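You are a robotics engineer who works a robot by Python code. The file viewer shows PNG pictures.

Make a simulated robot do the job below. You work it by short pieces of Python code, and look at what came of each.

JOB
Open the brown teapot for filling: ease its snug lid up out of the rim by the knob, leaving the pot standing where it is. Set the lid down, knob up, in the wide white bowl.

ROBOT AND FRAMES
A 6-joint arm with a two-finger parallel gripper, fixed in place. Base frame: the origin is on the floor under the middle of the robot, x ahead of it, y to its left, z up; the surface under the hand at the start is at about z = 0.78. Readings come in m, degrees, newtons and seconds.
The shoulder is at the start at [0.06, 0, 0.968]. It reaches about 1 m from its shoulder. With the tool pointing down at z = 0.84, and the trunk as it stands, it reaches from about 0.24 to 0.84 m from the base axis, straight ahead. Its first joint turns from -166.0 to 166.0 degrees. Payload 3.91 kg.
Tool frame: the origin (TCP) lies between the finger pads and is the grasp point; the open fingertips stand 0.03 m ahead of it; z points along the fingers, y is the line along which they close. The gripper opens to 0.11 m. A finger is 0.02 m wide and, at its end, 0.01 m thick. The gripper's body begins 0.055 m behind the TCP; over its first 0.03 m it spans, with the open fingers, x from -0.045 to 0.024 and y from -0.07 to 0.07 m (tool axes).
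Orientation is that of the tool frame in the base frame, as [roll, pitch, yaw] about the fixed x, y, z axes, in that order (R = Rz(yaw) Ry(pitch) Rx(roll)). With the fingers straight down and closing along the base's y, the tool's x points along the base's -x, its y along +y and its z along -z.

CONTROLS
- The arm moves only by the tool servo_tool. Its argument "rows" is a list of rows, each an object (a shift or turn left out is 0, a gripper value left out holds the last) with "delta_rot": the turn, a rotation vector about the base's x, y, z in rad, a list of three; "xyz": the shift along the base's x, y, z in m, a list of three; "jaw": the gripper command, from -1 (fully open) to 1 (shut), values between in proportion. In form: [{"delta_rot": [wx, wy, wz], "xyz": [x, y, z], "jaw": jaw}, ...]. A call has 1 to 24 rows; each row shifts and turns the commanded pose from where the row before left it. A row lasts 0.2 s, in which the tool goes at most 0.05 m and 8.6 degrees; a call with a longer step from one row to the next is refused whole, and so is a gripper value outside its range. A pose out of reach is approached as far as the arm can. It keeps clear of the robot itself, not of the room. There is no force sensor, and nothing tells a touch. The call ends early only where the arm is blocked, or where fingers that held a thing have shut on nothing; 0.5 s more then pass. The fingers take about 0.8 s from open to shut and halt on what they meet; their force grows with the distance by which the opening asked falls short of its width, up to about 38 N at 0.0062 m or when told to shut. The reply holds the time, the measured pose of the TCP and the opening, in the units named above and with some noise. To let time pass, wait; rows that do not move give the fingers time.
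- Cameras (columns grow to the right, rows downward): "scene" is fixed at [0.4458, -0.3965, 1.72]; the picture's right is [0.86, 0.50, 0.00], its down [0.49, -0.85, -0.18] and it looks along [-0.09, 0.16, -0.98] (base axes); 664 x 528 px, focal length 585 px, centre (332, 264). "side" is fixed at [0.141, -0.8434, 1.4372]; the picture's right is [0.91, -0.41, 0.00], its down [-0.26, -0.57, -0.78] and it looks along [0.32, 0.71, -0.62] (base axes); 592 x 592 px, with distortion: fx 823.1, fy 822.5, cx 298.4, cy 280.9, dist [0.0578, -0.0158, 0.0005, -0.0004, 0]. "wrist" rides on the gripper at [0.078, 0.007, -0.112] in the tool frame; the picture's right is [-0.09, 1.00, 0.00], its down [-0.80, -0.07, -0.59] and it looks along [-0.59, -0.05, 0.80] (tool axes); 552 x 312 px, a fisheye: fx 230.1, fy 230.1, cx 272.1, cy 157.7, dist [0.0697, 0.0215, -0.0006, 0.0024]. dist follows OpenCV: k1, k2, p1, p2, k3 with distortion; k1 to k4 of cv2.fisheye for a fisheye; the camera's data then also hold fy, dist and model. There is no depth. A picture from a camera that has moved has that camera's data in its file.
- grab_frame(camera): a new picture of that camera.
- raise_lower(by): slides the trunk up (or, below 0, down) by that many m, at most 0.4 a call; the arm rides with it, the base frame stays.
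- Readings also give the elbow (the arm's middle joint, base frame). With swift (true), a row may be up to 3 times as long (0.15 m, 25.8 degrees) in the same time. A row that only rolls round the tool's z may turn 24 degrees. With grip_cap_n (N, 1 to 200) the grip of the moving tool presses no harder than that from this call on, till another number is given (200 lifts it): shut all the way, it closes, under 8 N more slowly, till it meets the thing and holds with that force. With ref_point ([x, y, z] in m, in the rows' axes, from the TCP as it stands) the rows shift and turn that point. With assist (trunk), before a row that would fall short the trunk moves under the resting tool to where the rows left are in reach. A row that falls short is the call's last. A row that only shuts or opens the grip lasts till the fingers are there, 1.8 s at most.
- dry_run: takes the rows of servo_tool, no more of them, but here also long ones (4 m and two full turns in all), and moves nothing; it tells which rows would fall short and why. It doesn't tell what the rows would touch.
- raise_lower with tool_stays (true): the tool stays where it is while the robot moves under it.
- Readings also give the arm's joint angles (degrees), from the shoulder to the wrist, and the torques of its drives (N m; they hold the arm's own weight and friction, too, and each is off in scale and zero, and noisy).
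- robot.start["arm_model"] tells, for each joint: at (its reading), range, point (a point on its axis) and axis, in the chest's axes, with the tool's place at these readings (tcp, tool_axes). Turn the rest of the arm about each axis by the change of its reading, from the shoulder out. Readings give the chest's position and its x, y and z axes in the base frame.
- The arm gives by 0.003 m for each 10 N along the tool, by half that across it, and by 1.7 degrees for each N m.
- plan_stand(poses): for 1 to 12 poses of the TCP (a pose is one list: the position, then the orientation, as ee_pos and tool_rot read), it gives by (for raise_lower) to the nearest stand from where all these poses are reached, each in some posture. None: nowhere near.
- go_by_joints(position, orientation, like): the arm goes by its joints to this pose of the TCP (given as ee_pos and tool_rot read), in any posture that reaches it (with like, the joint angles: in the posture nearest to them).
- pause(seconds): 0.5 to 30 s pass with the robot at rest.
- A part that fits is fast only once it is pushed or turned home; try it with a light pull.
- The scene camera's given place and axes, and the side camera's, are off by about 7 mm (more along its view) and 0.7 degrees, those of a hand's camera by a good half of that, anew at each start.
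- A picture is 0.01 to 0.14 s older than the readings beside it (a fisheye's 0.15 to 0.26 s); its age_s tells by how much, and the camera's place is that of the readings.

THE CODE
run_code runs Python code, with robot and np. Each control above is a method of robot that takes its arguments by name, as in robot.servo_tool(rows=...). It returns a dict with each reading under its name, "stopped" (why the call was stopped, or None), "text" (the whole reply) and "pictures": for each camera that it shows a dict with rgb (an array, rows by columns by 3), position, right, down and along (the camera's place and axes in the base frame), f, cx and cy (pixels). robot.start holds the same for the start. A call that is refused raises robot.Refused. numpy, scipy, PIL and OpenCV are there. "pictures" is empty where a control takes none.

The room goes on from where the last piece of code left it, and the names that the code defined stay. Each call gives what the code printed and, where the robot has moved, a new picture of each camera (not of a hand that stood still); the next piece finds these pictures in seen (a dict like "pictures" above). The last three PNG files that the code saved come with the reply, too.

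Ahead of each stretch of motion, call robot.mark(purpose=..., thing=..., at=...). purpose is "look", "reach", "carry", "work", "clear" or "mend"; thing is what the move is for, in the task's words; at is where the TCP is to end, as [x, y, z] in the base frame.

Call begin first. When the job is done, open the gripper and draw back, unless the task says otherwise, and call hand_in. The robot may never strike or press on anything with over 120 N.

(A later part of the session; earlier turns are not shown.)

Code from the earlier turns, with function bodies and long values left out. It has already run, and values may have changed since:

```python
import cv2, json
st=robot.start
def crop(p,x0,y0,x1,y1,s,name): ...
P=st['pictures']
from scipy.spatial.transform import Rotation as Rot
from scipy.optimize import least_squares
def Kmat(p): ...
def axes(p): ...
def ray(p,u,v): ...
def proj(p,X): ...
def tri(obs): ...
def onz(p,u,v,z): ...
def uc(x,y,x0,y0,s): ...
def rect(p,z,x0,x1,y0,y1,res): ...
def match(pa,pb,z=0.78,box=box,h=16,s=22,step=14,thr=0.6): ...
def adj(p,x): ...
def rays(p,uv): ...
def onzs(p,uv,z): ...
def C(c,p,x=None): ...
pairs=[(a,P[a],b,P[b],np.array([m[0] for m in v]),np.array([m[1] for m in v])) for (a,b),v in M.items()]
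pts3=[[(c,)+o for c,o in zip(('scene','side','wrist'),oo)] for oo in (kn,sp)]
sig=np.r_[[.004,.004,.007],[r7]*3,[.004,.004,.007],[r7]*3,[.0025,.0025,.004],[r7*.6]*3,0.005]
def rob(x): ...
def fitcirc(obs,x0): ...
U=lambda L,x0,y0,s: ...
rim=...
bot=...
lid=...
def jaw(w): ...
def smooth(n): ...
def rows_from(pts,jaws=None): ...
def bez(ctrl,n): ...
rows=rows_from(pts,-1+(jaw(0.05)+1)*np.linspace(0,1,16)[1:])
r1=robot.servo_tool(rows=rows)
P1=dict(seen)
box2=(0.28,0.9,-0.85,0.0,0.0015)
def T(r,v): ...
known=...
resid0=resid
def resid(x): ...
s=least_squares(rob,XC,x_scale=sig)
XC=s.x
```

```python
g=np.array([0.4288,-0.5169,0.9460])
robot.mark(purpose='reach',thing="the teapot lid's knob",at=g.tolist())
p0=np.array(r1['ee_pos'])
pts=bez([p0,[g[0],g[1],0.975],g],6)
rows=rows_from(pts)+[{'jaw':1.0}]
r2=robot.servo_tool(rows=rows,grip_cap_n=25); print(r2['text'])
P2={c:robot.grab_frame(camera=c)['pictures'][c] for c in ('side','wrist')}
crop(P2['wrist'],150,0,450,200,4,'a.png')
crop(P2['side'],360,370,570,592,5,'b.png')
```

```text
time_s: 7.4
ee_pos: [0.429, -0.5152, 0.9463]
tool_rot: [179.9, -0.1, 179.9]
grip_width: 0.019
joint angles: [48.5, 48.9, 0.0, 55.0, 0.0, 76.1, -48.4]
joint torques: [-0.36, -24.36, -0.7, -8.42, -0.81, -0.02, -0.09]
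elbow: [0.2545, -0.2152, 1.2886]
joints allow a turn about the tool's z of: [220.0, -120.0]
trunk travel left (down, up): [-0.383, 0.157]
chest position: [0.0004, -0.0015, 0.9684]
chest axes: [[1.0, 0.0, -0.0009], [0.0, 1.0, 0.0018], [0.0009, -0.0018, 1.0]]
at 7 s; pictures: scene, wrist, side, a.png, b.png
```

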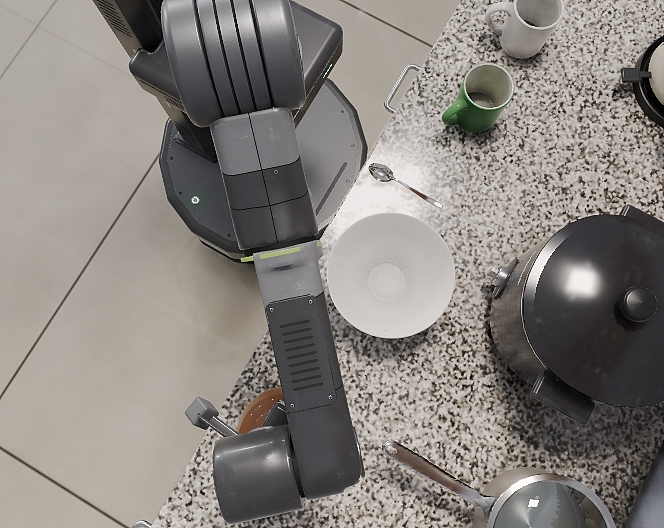

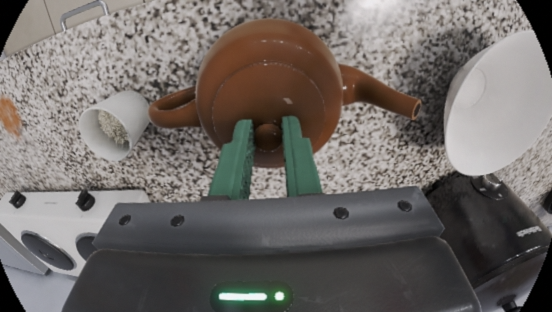

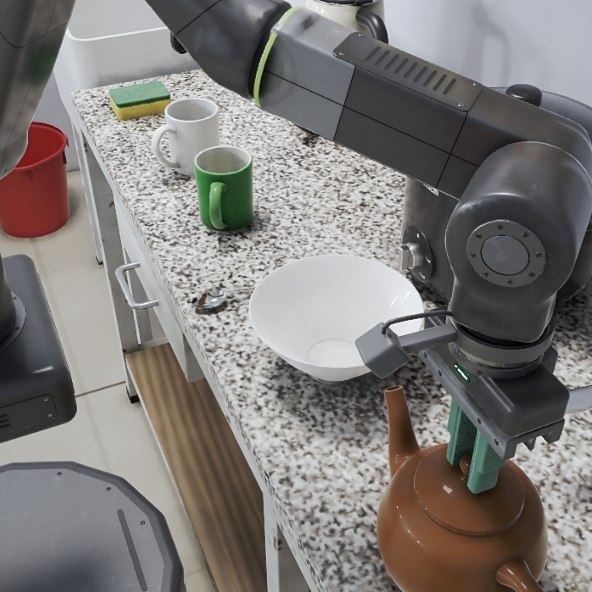

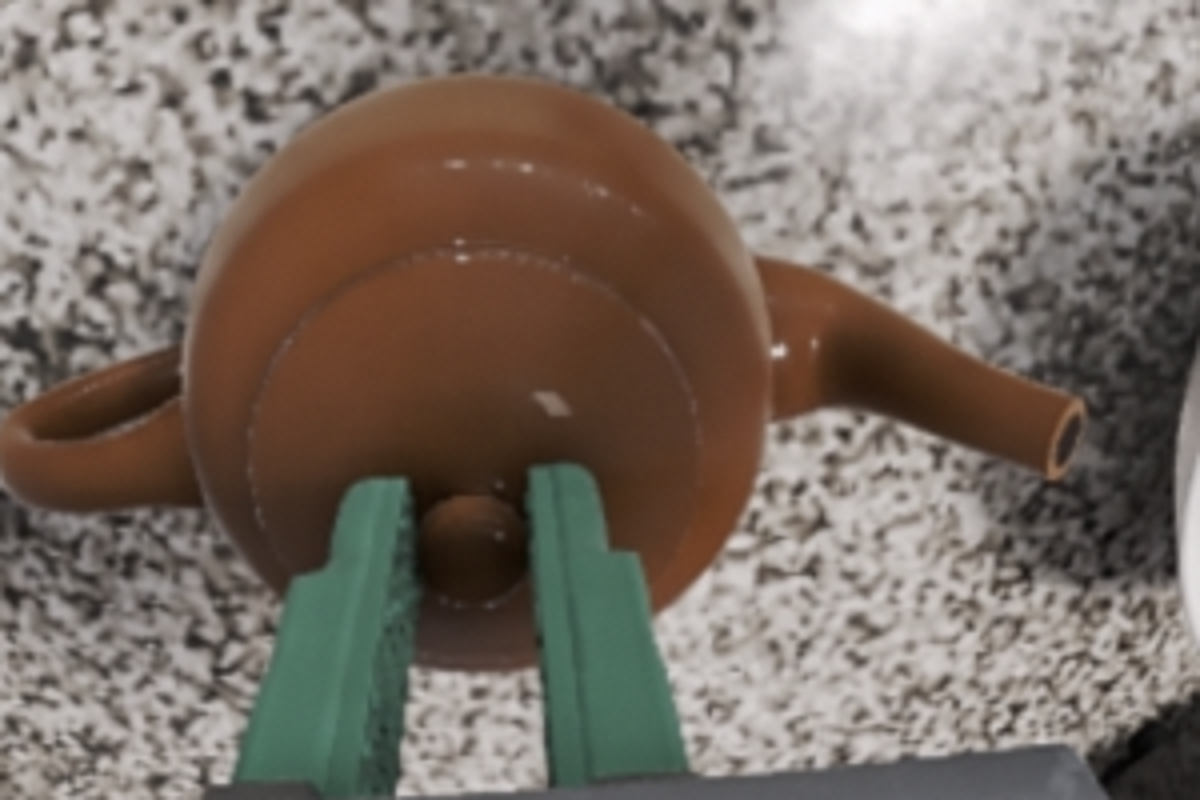

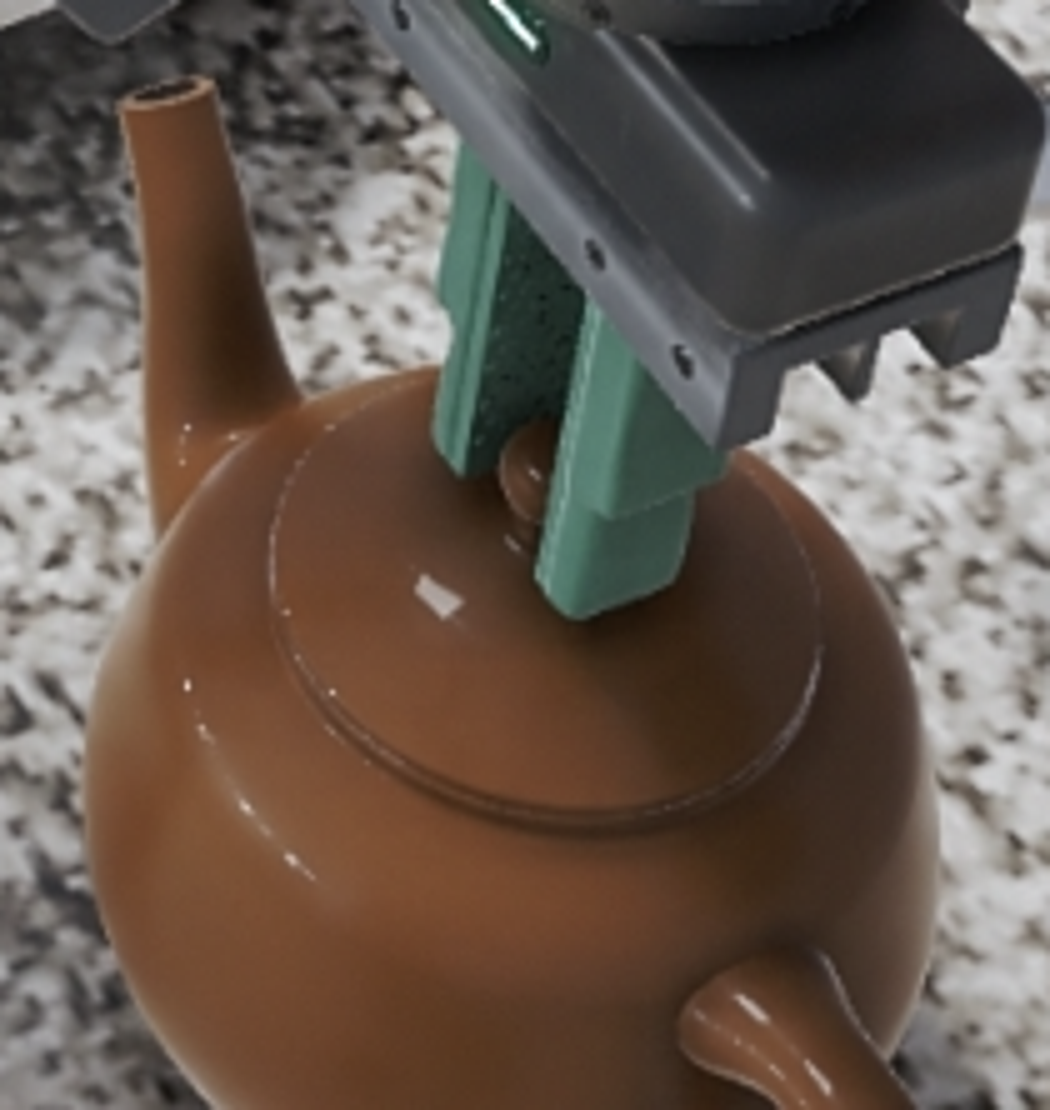

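```python
def shift(pa,pb,x0,y0,x1,y1,s=12):
    A=cv2.cvtColor(np.asarray(pa['rgb']).astype(np.uint8),cv2.COLOR_RGB2LAB)[...,2].astype(np.float32);B=cv2.cvtColor(np.asarray(pb['rgb']).astype(np.uint8),cv2.COLOR_RGB2LAB)[...,2].astype(np.float32)
    r=cv2.matchTemplate(B[y0-s:y1+s,x0-s:x1+s],A[y0:y1,x0:x1],cv2.TM_CCOEFF_NORMED);_,m,_,(a,b)=cv2.minMaxLoc(r)
    if a in (0,2*s) or b in (0,2*s): return a-s,b-s,m
    da=0.5*(r[b,a-1]-r[b,a+1])/(r[b,a-1]-2*m+r[b,a+1]);db=0.5*(r[b-1,a]-r[b+1,a])/(r[b-1,a]-2*m+r[b+1,a])
    return round(float(a+da-s),2),round(float(b+db-s),2),round(m,2)
robot.mark(purpose='work',thing="the teapot's lid",at=[0.429,-0.516,0.975])
r3=robot.servo_tool(rows=[{'xyz':[0,0,0.001]}]*6); print(r3['text'])
P3=r3['pictures']
print('spout shift',shift(P['side'],P3['side'],378,378,412,420))
crop(P3['wrist'],150,0,450,200,4,'a.png')
crop(P3['side'],360,370,570,592,5,'b.png')
```

```text
time_s: 8.8
ee_pos: [0.4288, -0.5169, 0.9527]
tool_rot: [179.9, -0.1, 179.9]
grip_width: 0.019
joint angles: [48.6, 48.6, 0.0, 54.6, 0.0, 76.8, -48.5]
joint torques: [0.17, -24.34, -0.55, -8.78, -0.82, -0.04, -0.06]
elbow: [0.2541, -0.2177, 1.2902]
joints allow a turn about the tool's z of: [220.0, -120.0]
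trunk travel left (down, up): [-0.383, 0.157]
chest position: [0.0004, -0.0015, 0.9684]
chest axes: [[1.0, 0.0, -0.0009], [0.0, 1.0, 0.0017], [0.0009, -0.0017, 1.0]]
Traceback (most recent call last):
  File "code10", line 11, in <module>
    print('spout shift',shift(P['side'],P3['side'],378,378,412,420))
                                        ~~^^^^^^^^
KeyError: 'side'
at 9 s; pictures: scene, wrist, side
```

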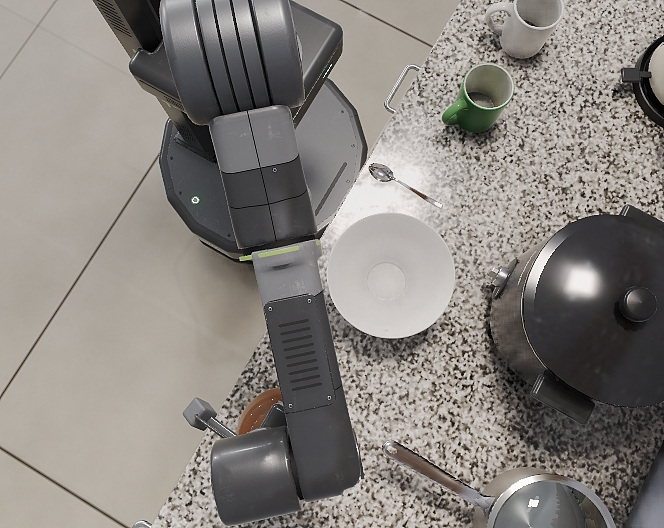

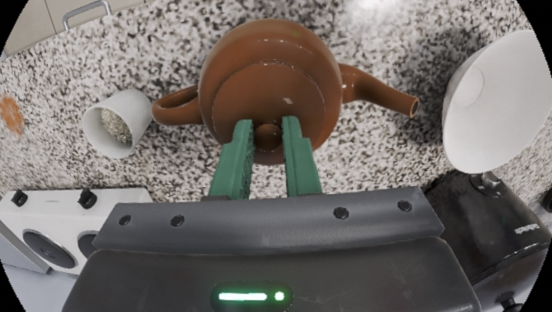

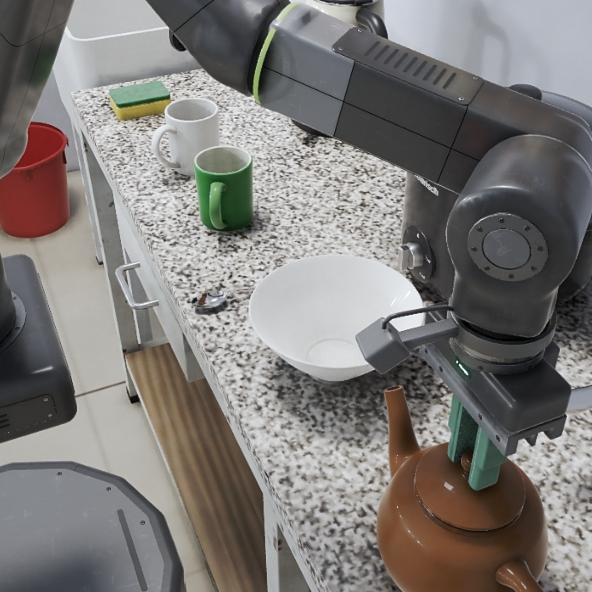

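```python
P3=dict(seen)
print('spout shift',shift(P['side'],P3['side'],378,378,412,420),'body',shift(P['side'],P3['side'],370,490,400,570))
crop(P3['wrist'],150,0,450,200,4,'a.png')
crop(P3['side'],360,370,570,592,5,'b.png')
```

```text
spout shift (-0.05, -0.0, 1.0) body (-0.62, 0.83, 0.98)
at 9 s; pictures: a.png, b.png
```

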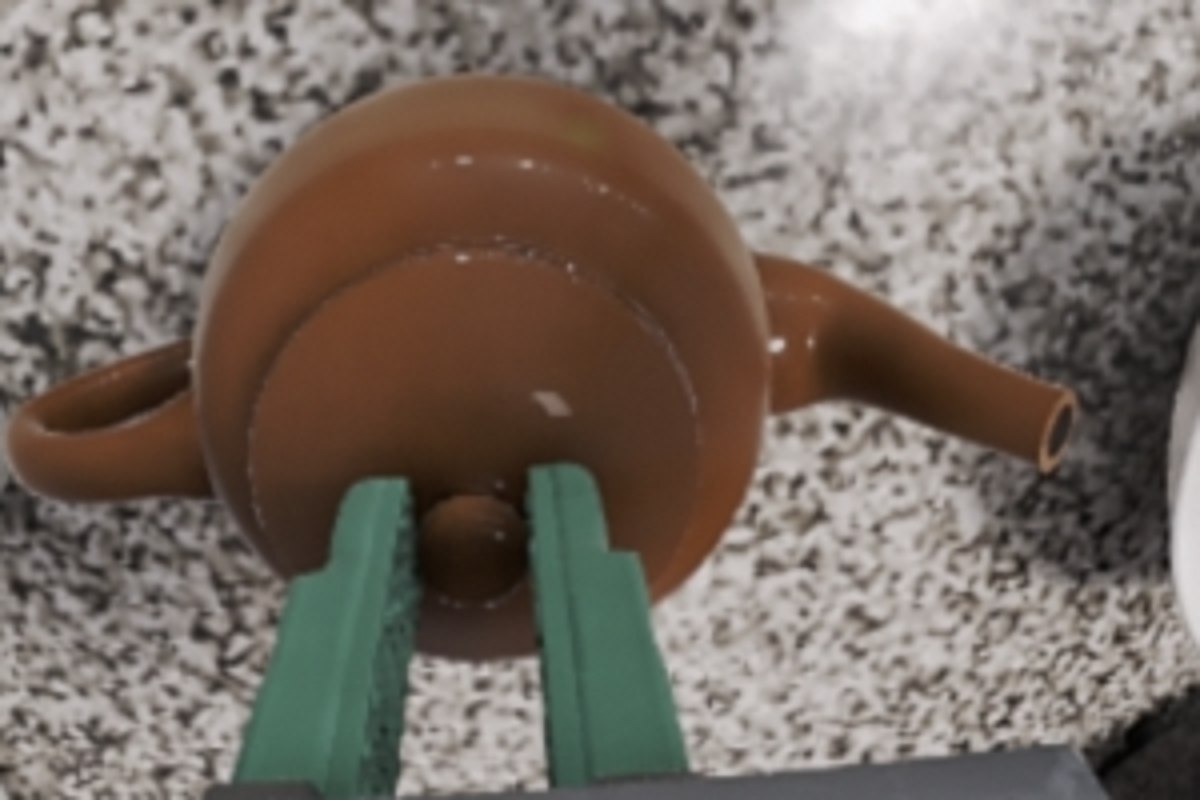

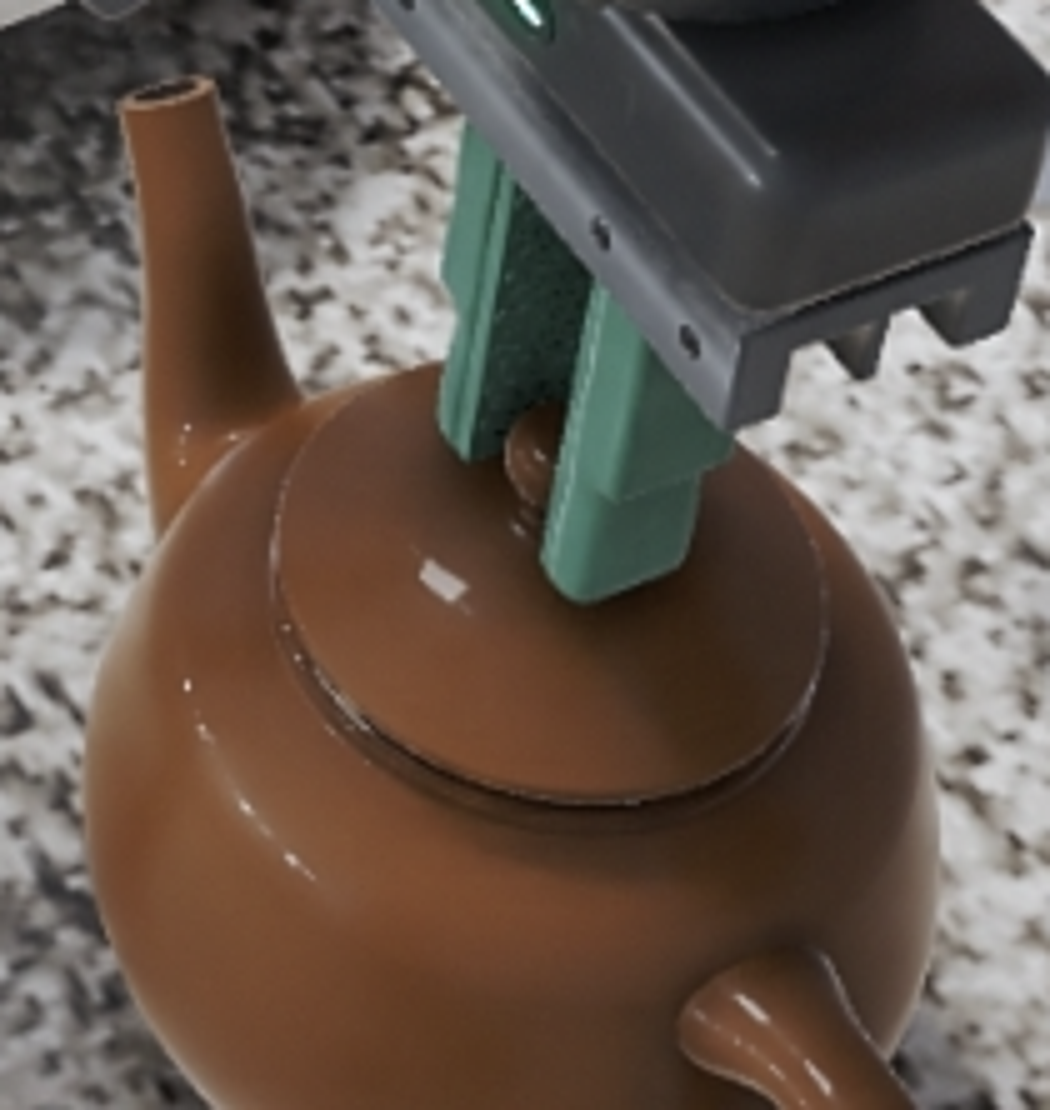

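```python
robot.mark(purpose='work',thing="the teapot's lid",at=[0.4288,-0.5169,1.0])
r4=robot.servo_tool(rows=[{'xyz':[0,0,d/1000]} for d in (1.5,2,2,2.5,3,4,5,7,8,8,5)]); print(r4['text'])
P4={c:robot.grab_frame(camera=c)['pictures'][c] for c in ('side','wrist')}
print('spout shift',shift(P['side'],P4['side'],378,378,412,420))
crop(P4['wrist'],150,0,450,200,4,'a.png')
crop(P4['side'],360,370,570,592,5,'b.png')
```

```text
time_s: 11.5
ee_pos: [0.4268, -0.5179, 0.9997]
tool_rot: [179.9, -0.1, 179.9]
grip_width: 0.019
joint angles: [48.6, 46.5, 0.0, 50.5, 0.0, 83.0, -48.5]
joint torques: [-0.08, -23.57, -0.73, -9.53, -0.88, 0.16, -0.04]
elbow: [0.2436, -0.2078, 1.2996]
joints allow a turn about the tool's z of: [220.0, -120.0]
trunk travel left (down, up): [-0.383, 0.157]
chest position: [0.0004, -0.0015, 0.9684]
chest axes: [[1.0, 0.0, -0.0009], [0.0, 1.0, 0.0018], [0.0009, -0.0018, 1.0]]
spout shift (-0.06, -0.0, 1.0)
at 11 s; pictures: scene, wrist, side, a.png, b.png
```

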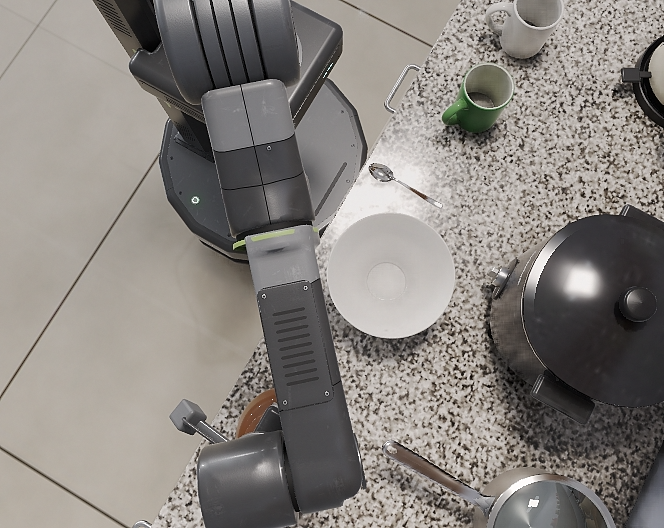

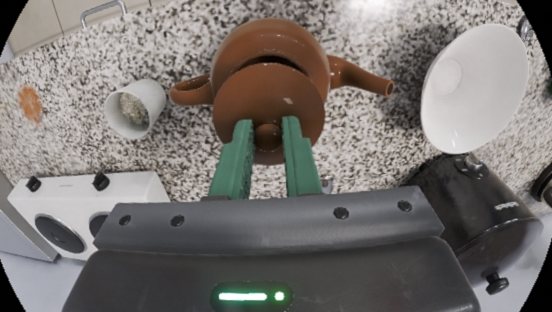

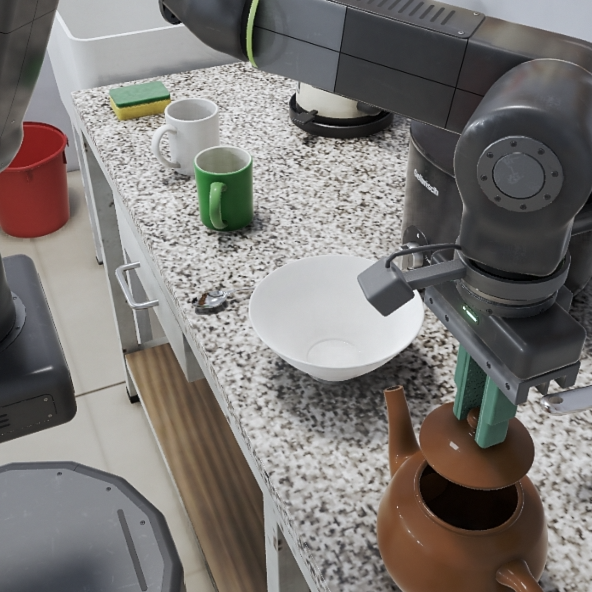

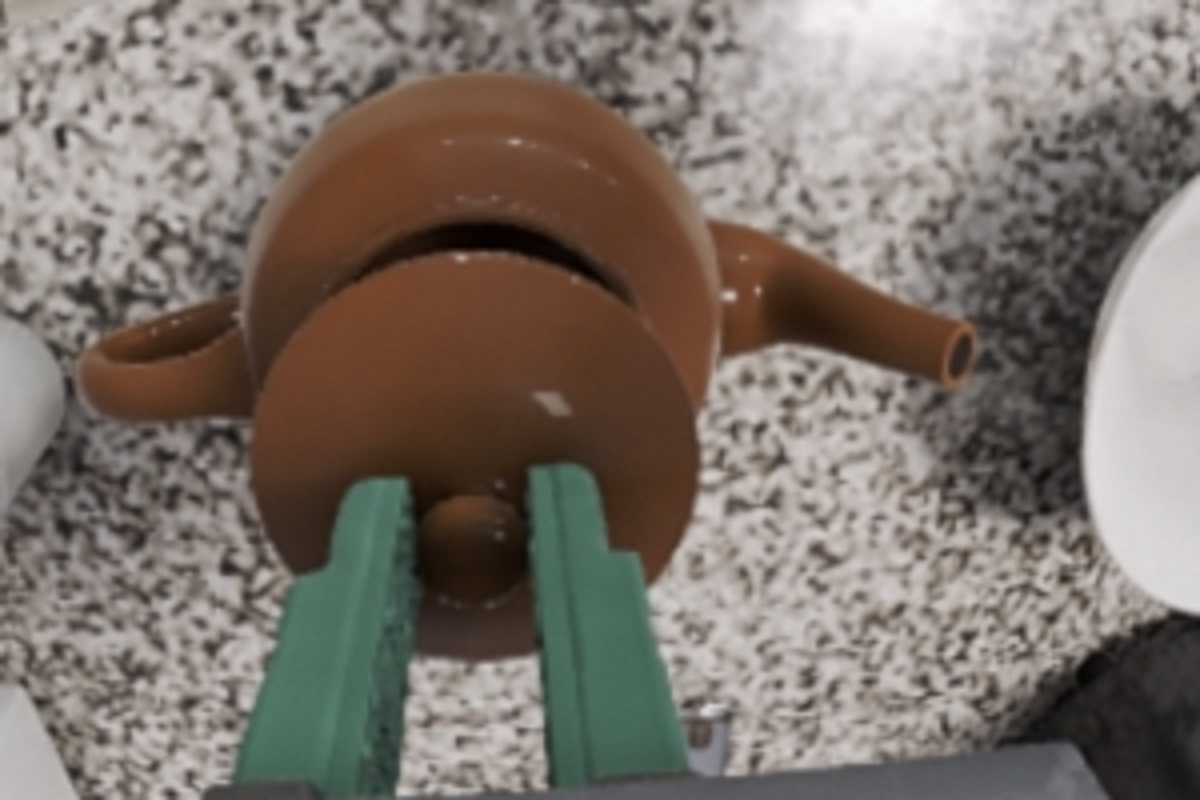

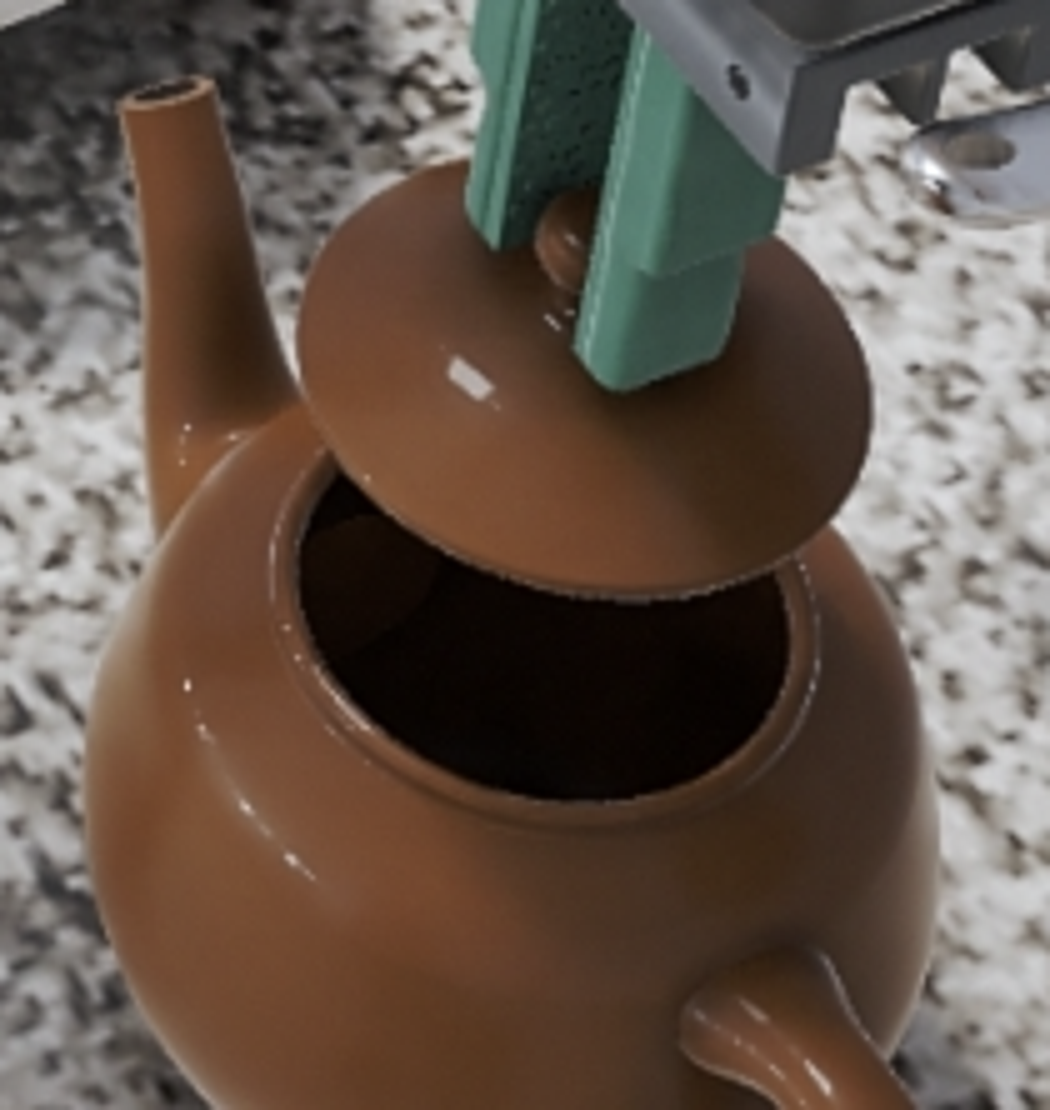

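```python
p0=np.array([0.4283,-0.5168,1.0]); p1=np.array([0.4478,-0.2367,0.882])
pts=bez([p0,[0.442,-0.32,1.005],[0.4478,-0.2367,1.02],p1],14)
print(pts)
rows=rows_from(pts); assert max(np.linalg.norm(r['xyz']) for r in rows)<0.05
assert all(p[2]>0.955 for p in pts if p[1]<-0.28) and all(p[2]>0.98 for p in pts if p[1]<-0.335)
robot.mark(purpose='carry',thing="the teapot's lid",at=[0.4478,-0.2367,0.85])
r5=robot.servo_tool(rows=rows); print(r5['text'])
P5={c:robot.grab_frame(camera=c)['pictures'][c] for c in ('side','wrist')}
crop(P5['wrist'],130,0,430,200,4,'a.png')
crop(P5['side'],270,270,410,390,8,'b.png')
```

```text
[[ 0.4283 -0.5168  1.    ]
 [ 0.4287 -0.5116  1.0001]
 [ 0.4297 -0.497   1.0005]
 [ 0.4312 -0.4746  1.0012]
 [ 0.4332 -0.446   1.0021]
 [ 0.4355 -0.4127  1.0029]
 [ 0.4381 -0.3763  1.003 ]
 [ 0.4407 -0.3383  1.0009]
 [ 0.4433 -0.301   0.9941]
 [ 0.4456 -0.2687  0.9777]
 [ 0.447  -0.2486  0.9514]
 [ 0.4476 -0.2401  0.9241]
 [ 0.4478 -0.2373  0.9018]
 [ 0.4478 -0.2367  0.8872]
 [ 0.4478 -0.2367  0.882 ]]
time_s: 14.6
ee_pos: [0.4461, -0.2346, 0.882]
tool_rot: [179.9, -0.1, 179.9]
grip_width: 0.019
joint angles: [22.9, 33.9, 0.0, 95.0, 0.0, 51.3, -22.9]
joint torques: [0.75, -16.52, -0.82, -6.61, -0.59, -0.01, -0.16]
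elbow: [0.2432, -0.0763, 1.3528]
joints allow a turn about the tool's z of: [190.0, -150.0]
trunk travel left (down, up): [-0.383, 0.157]
chest position: [0.001, -0.0019, 0.9676]
chest axes: [[1.0, 0.0, -0.001], [0.0, 1.0, 0.0007], [0.001, -0.0007, 1.0]]
at 15 s; pictures: scene, wrist, side, a.png, b.png
```

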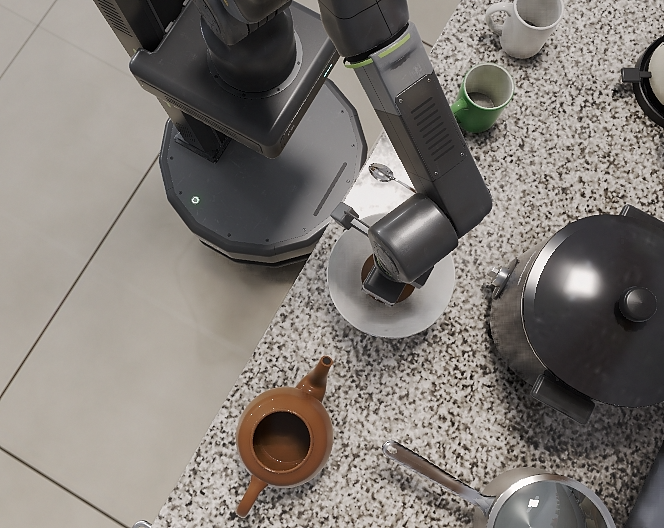

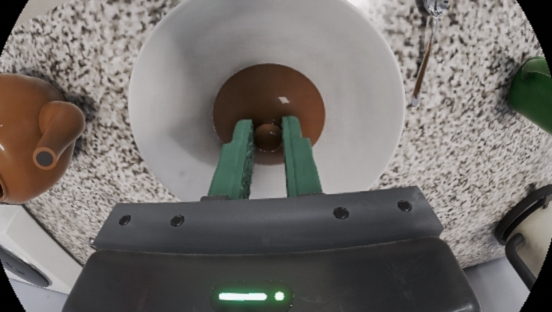

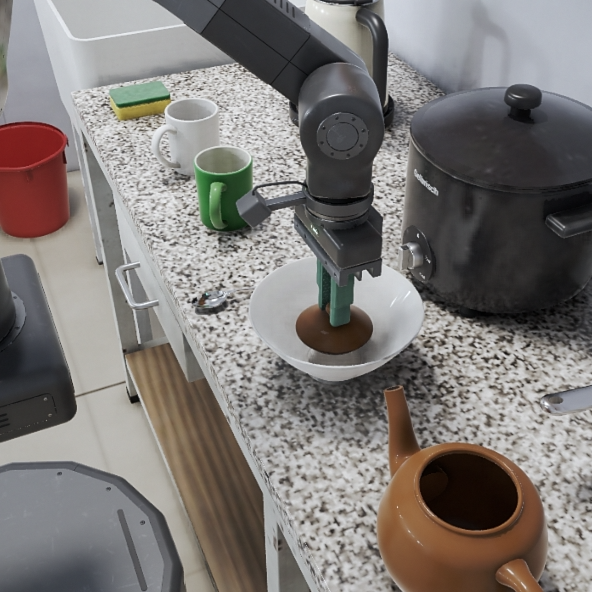

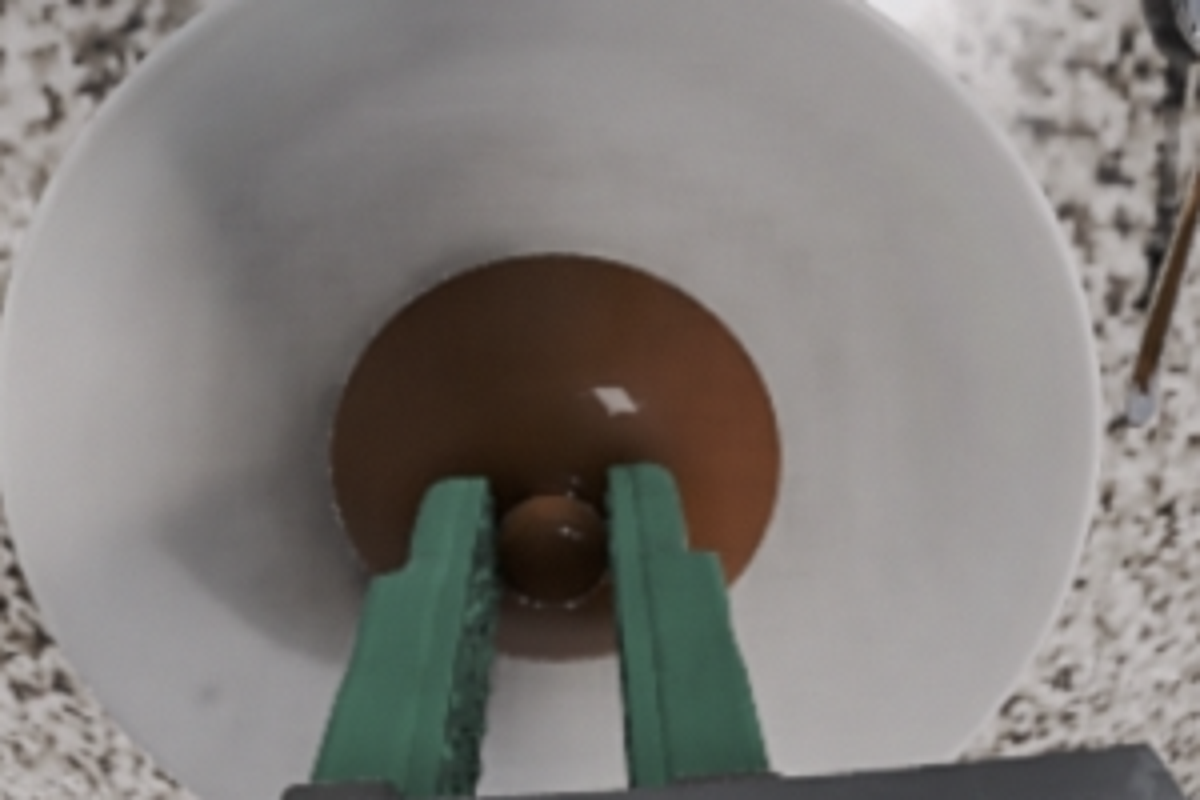

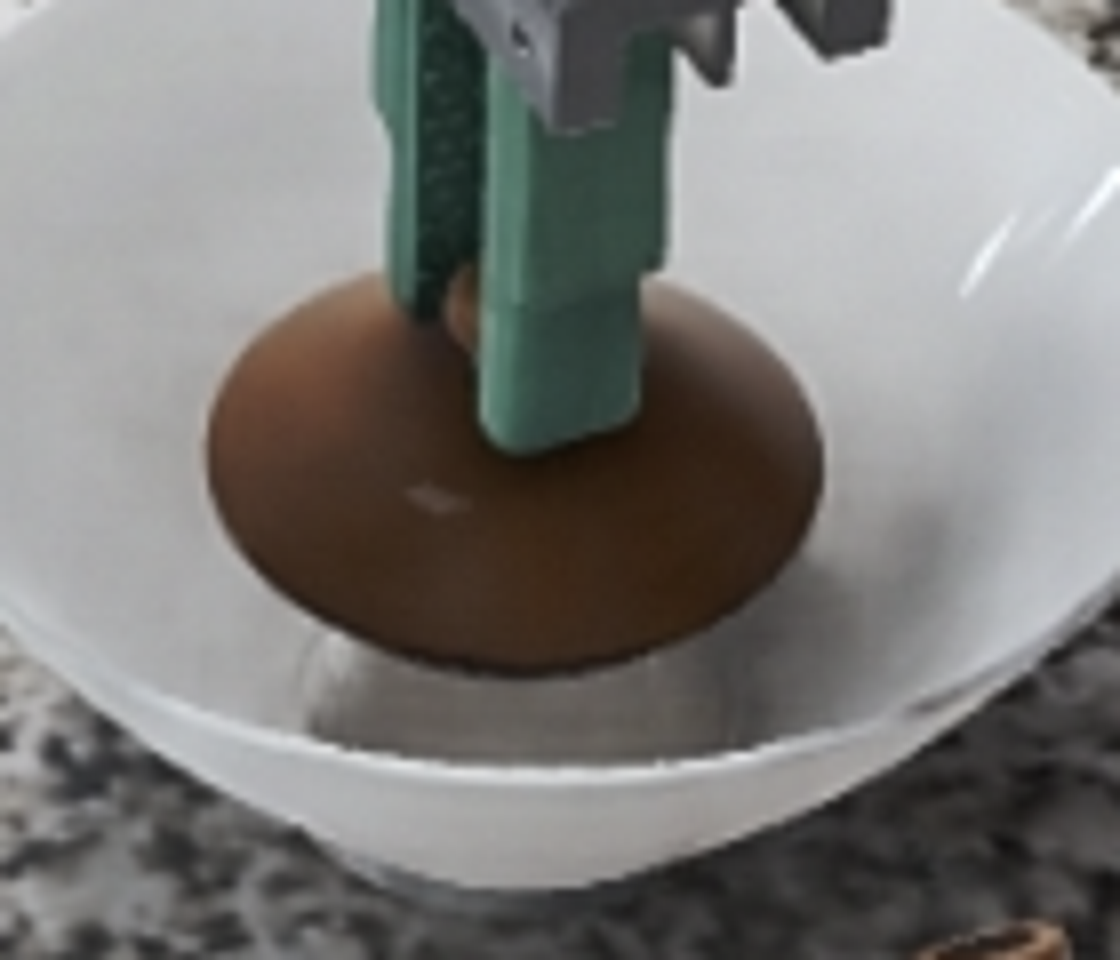

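```python
w=C('wrist',P5['wrist']); sd=C('side',P5['side'])
def fit_r(p,uv,r,x0):
    s=least_squares(lambda x:np.linalg.norm(onzs(p,uv,x[2])[:,:2]-x[:2],axis=1)-r,x0); return s.x,abs(s.fun).max()
rimw=U([(205,5),(100,112),(25,240),(1,560),(60,690),(140,785),(875,3),(1000,130),(1075,280),(1101,430),(1070,600),(975,750)],130,0,4)
lidw=U([(331,460),(555,253),(782,450),(390,320),(715,315),(360,565),(745,565),(560,660)],130,0,4)
lids=U([(205,450),(825,462),(250,568),(770,580),(350,640),(660,648)],270,270,8)
print('rim wrist',fit_r(w,rimw,0.0941,[.45,-.24,.86]))
print('lid wrist',fit_r(w,lidw,0.0431,[.45,-.24,.835]))
print('lid both',fitcirc([(w,lidw),(sd,lids)],[.45,-.24,.835,.043]))
print('rim both',fitcirc([(w,rimw),(C('side',P['side']),rim[1][2])],[.45,-.24,.86,.09]))
# outer silhouette: max radius at each z such that the circle stays inside
sil=U([(215,575),(260,612),(310,642),(360,668),(420,695),(470,705),(520,706),(580,695),(640,676),(700,650),(760,612),(810,575)],235,240,5)
s0=C('side',P['side'])
for z in np.arange(0.785,0.85,0.005):
    rr=np.linalg.norm(onzs(s0,sil,z)[:,:2]-[0.4482,-0.2370],axis=1); print(round(z,3),rr.min().round(4),rr.argmin())
crop(P1['wrist'],410,10,552,165,6,'a.png')
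crop(P['side'],280,320,390,395,10,'b.png')
```

```text
rim wrist (array([ 0.4466, -0.2381,  0.8666]), np.float64(0.0016849716988297792))
lid wrist (array([ 0.4459, -0.2353,  0.8335]), np.float64(0.0007162111798896878))
lid both (array([ 0.4465, -0.2353,  0.8348,  0.0426]), np.float64(0.0015671210202540323))
rim both (array([ 0.4476, -0.2381,  0.8665,  0.0944]), np.float64(0.002271534001878711))
0.785 0.0324 6
0.79 0.0373 6
0.795 0.0422 6
0.8 0.0468 7
0.805 0.0509 3
0.81 0.0551 3
0.815 0.0594 3
0.82 0.0635 2
0.825 0.0674 2
0.83 0.0715 2
0.835 0.0752 1
0.84 0.0782 0
0.845 0.0815 0
at 15 s; pictures: a.png, b.png
```

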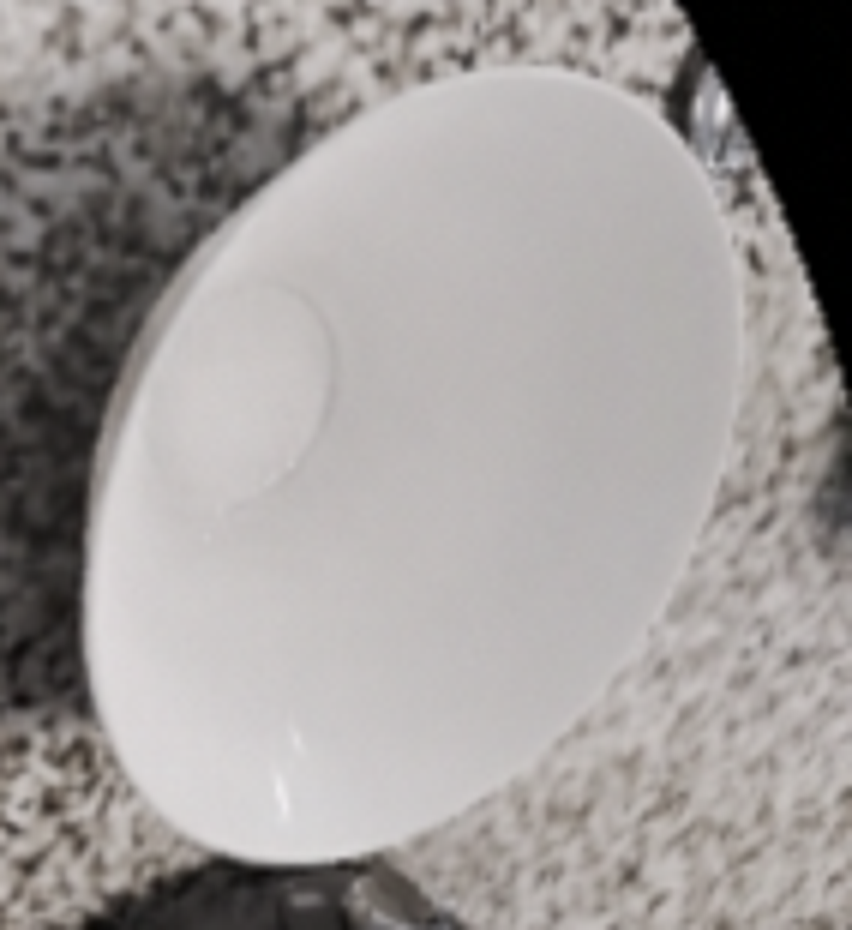

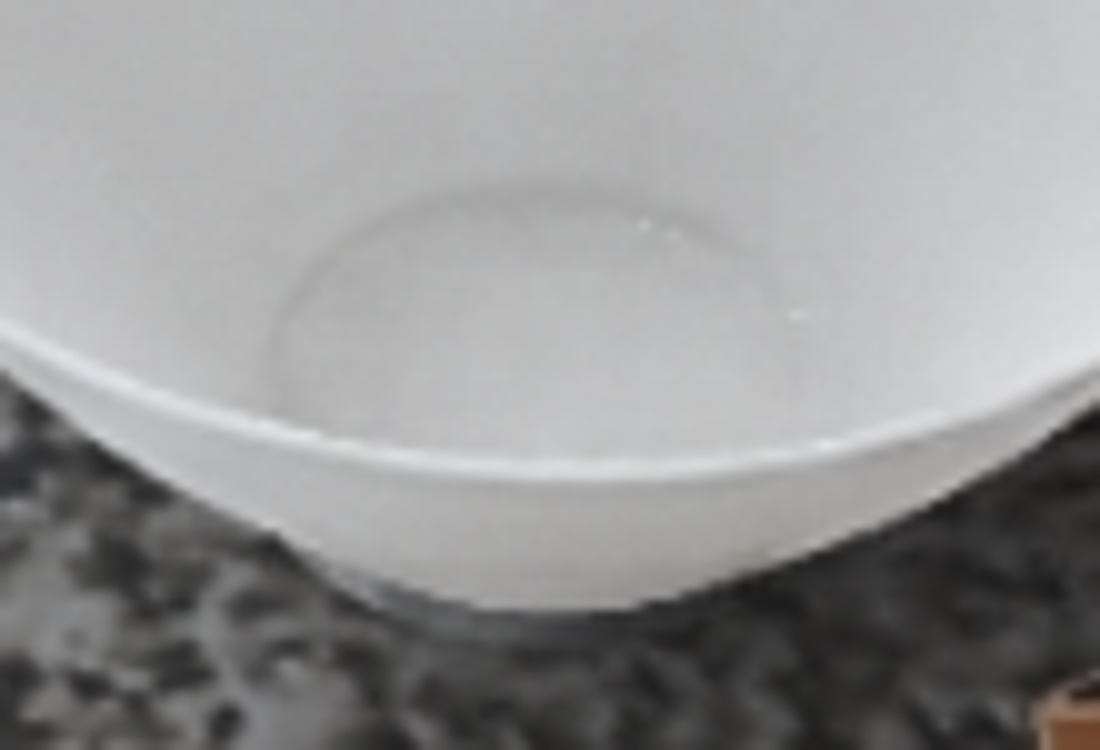

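```python
robot.mark(purpose='carry',thing="the teapot's lid",at=[0.448,-0.2375,0.852])
dz=[4,7,7,5,3,2,1,1]; fx=[.3,.4,.3,0,0,0,0,0]
r6=robot.servo_tool(rows=[{'xyz':[0.001*f,-0.002*f,-d/1000]} for d,f in zip(dz,fx)]); print(r6['text'])
G={c:robot.grab_frame(camera=c) for c in ('side','wrist')}
for c in G: print(G[c].get('ee_pos'),G[c].get('joint torques'))
P6={c:G[c]['pictures'][c] for c in G}
crop(P6['wrist'],130,0,430,200,4,'a.png')
crop(P6['side'],270,270,410,390,8,'b.png')
```

```text
time_s: 16.3
ee_pos: [0.4485, -0.2384, 0.854]
tool_rot: [-180.0, 0.0, 180.0]
grip_width: 0.019
joint angles: [23.3, 37.0, 0.0, 95.6, 0.0, 47.3, -23.3]
joint torques: [1.76, -15.79, -0.77, -4.55, -0.83, -0.03, -0.08]
elbow: [0.2598, -0.0891, 1.342]
joints allow a turn about the tool's z of: [190.0, -150.0]
trunk travel left (down, up): [-0.383, 0.157]
chest position: [0.0008, -0.0016, 0.9677]
chest axes: [[1.0, 0.0001, -0.0009], [-0.0001, 1.0, 0.0005], [0.0009, -0.0005, 1.0]]
None None
None None
at 16 s; pictures: scene, wrist, side, a.png, b.png
```

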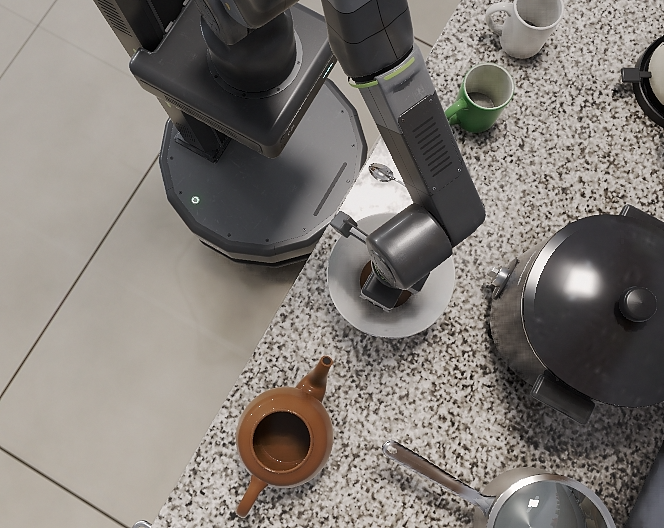

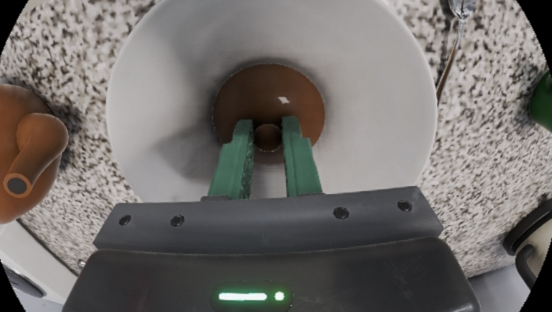

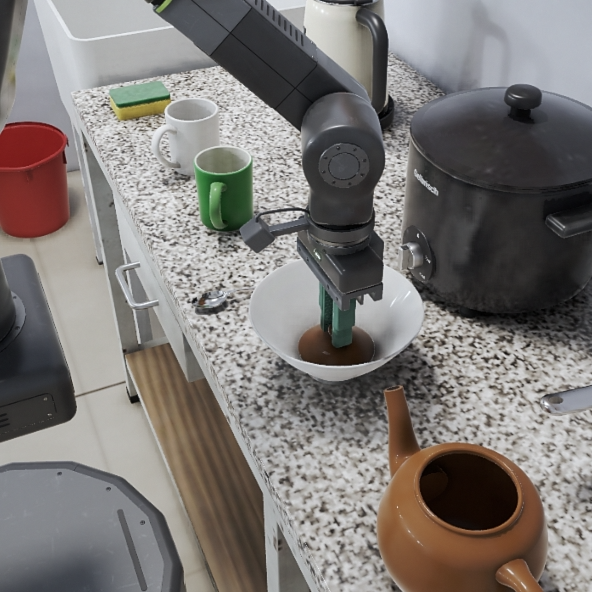

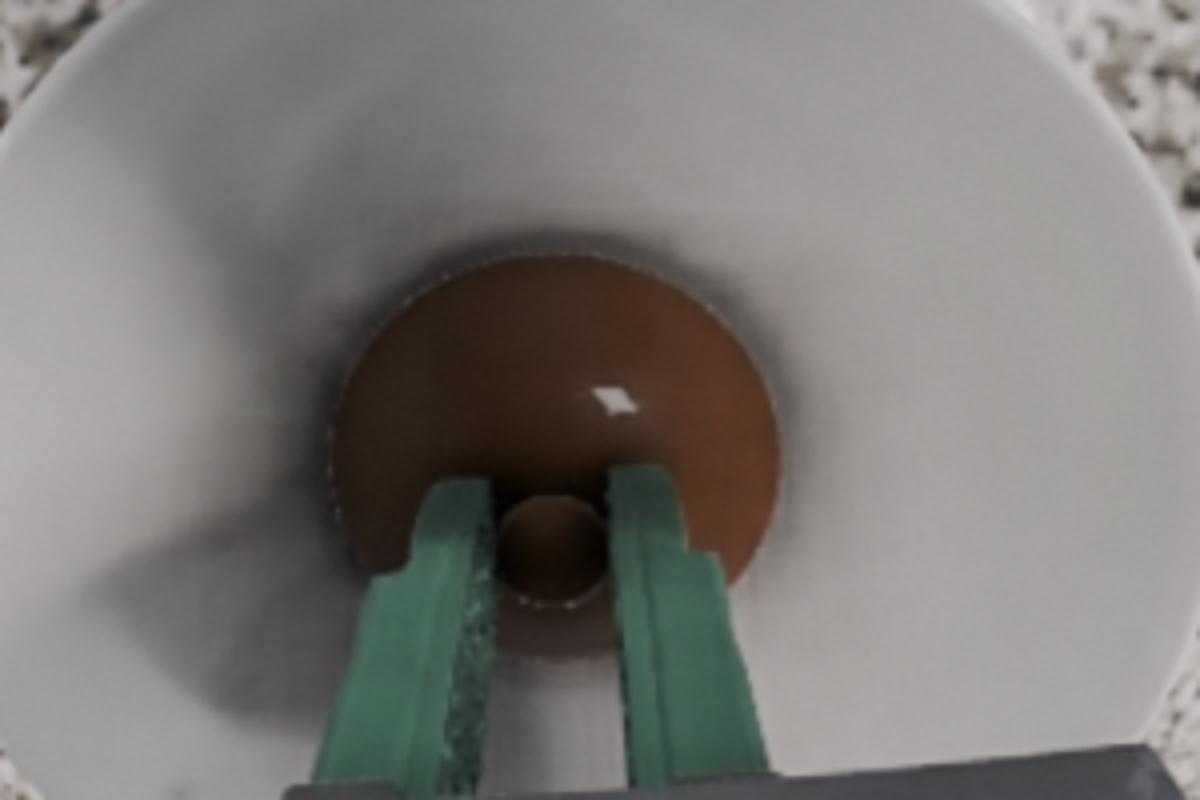

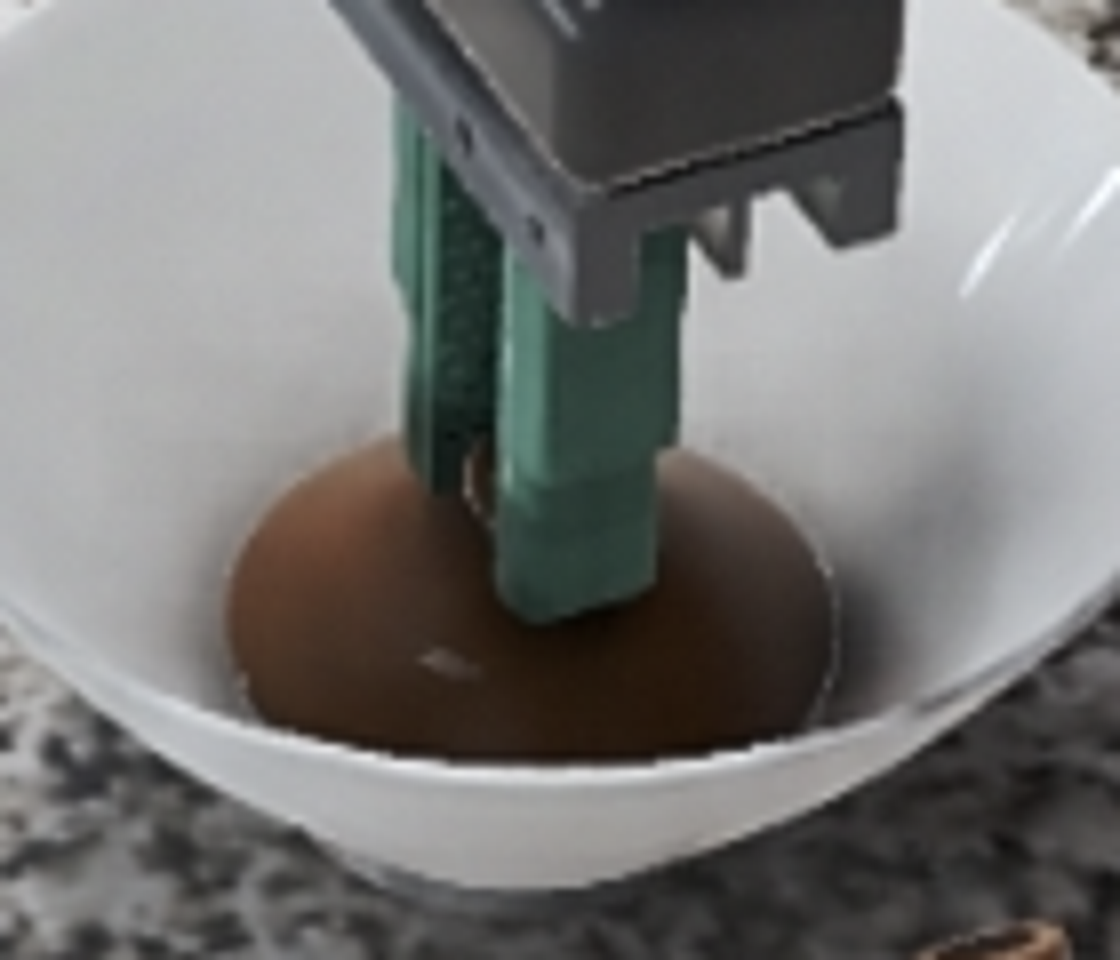

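```python
def edge_fit(p,c,z,r,a0,a1):
    I=cv2.GaussianBlur(cv2.cvtColor(np.asarray(p['rgb']).astype(np.uint8),cv2.COLOR_RGB2GRAY).astype(np.float32),(0,0),0.6)
    return I
w6=C('wrist',P6['wrist'])
lid6=U([(225,618),(838,625),(250,705),(815,715)],270,270,8)
print('lid both',fitcirc([(w6,lidw),(sd,lid6)],[.45,-.24,.835,.043]))
crop(P6['wrist'],90,0,460,210,3,'a.png')
D=np.abs(np.asarray(P6['side']['rgb']).astype(int)-np.asarray(P['side']['rgb']).astype(int))
crop({'rgb':np.clip(D*3,0,255)},235,240,440,400,5,'b.png')
# hand travel from the counter texture
v=match(C('side',P['side']),w,z=0.7815,box=(0.28,0.7,-0.55,0.1,0.0012),s=8,step=10)
v6=match(C('side',P['side']),w6,z=0.7815,box=(0.28,0.7,-0.55,0.1,0.0012),s=8,step=10)
for vv,ww in ((v,w),(v6,w6)):
    X=np.array([m[2] for m in vv]);uv=np.array([m[1] for m in vv])
    s=least_squares(lambda x:(proj(adj(ww,x),X)-uv).ravel(),np.zeros(6),loss='cauchy',f_scale=0.3,x_scale=0.001)
    q=adj(ww,s.x); print(len(vv),q['position'],np.median(abs(s.fun)),'lid',fit_r(q,lidw,0.0428,[.45,-.24,.82])[0])
    if ww is w: print('rim',fit_r(q,rimw,0.0941,[.45,-.24,.86]))
```

```text
lid both (array([ 0.4493, -0.2388,  0.8065,  0.0432]), np.float64(0.0009545488435803787))
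305 [ 0.3715 -0.2262  0.9949] 0.04571536478809435 lid [ 0.4485 -0.2361  0.8386]
rim (array([ 0.4498, -0.239 ,  0.8706]), np.float64(0.0017673196313968548))
277 [ 0.372  -0.2303  0.9646] 0.043248861887747125 lid [ 0.4492 -0.2402  0.8086]
at 16 s; pictures: a.png, b.png
```

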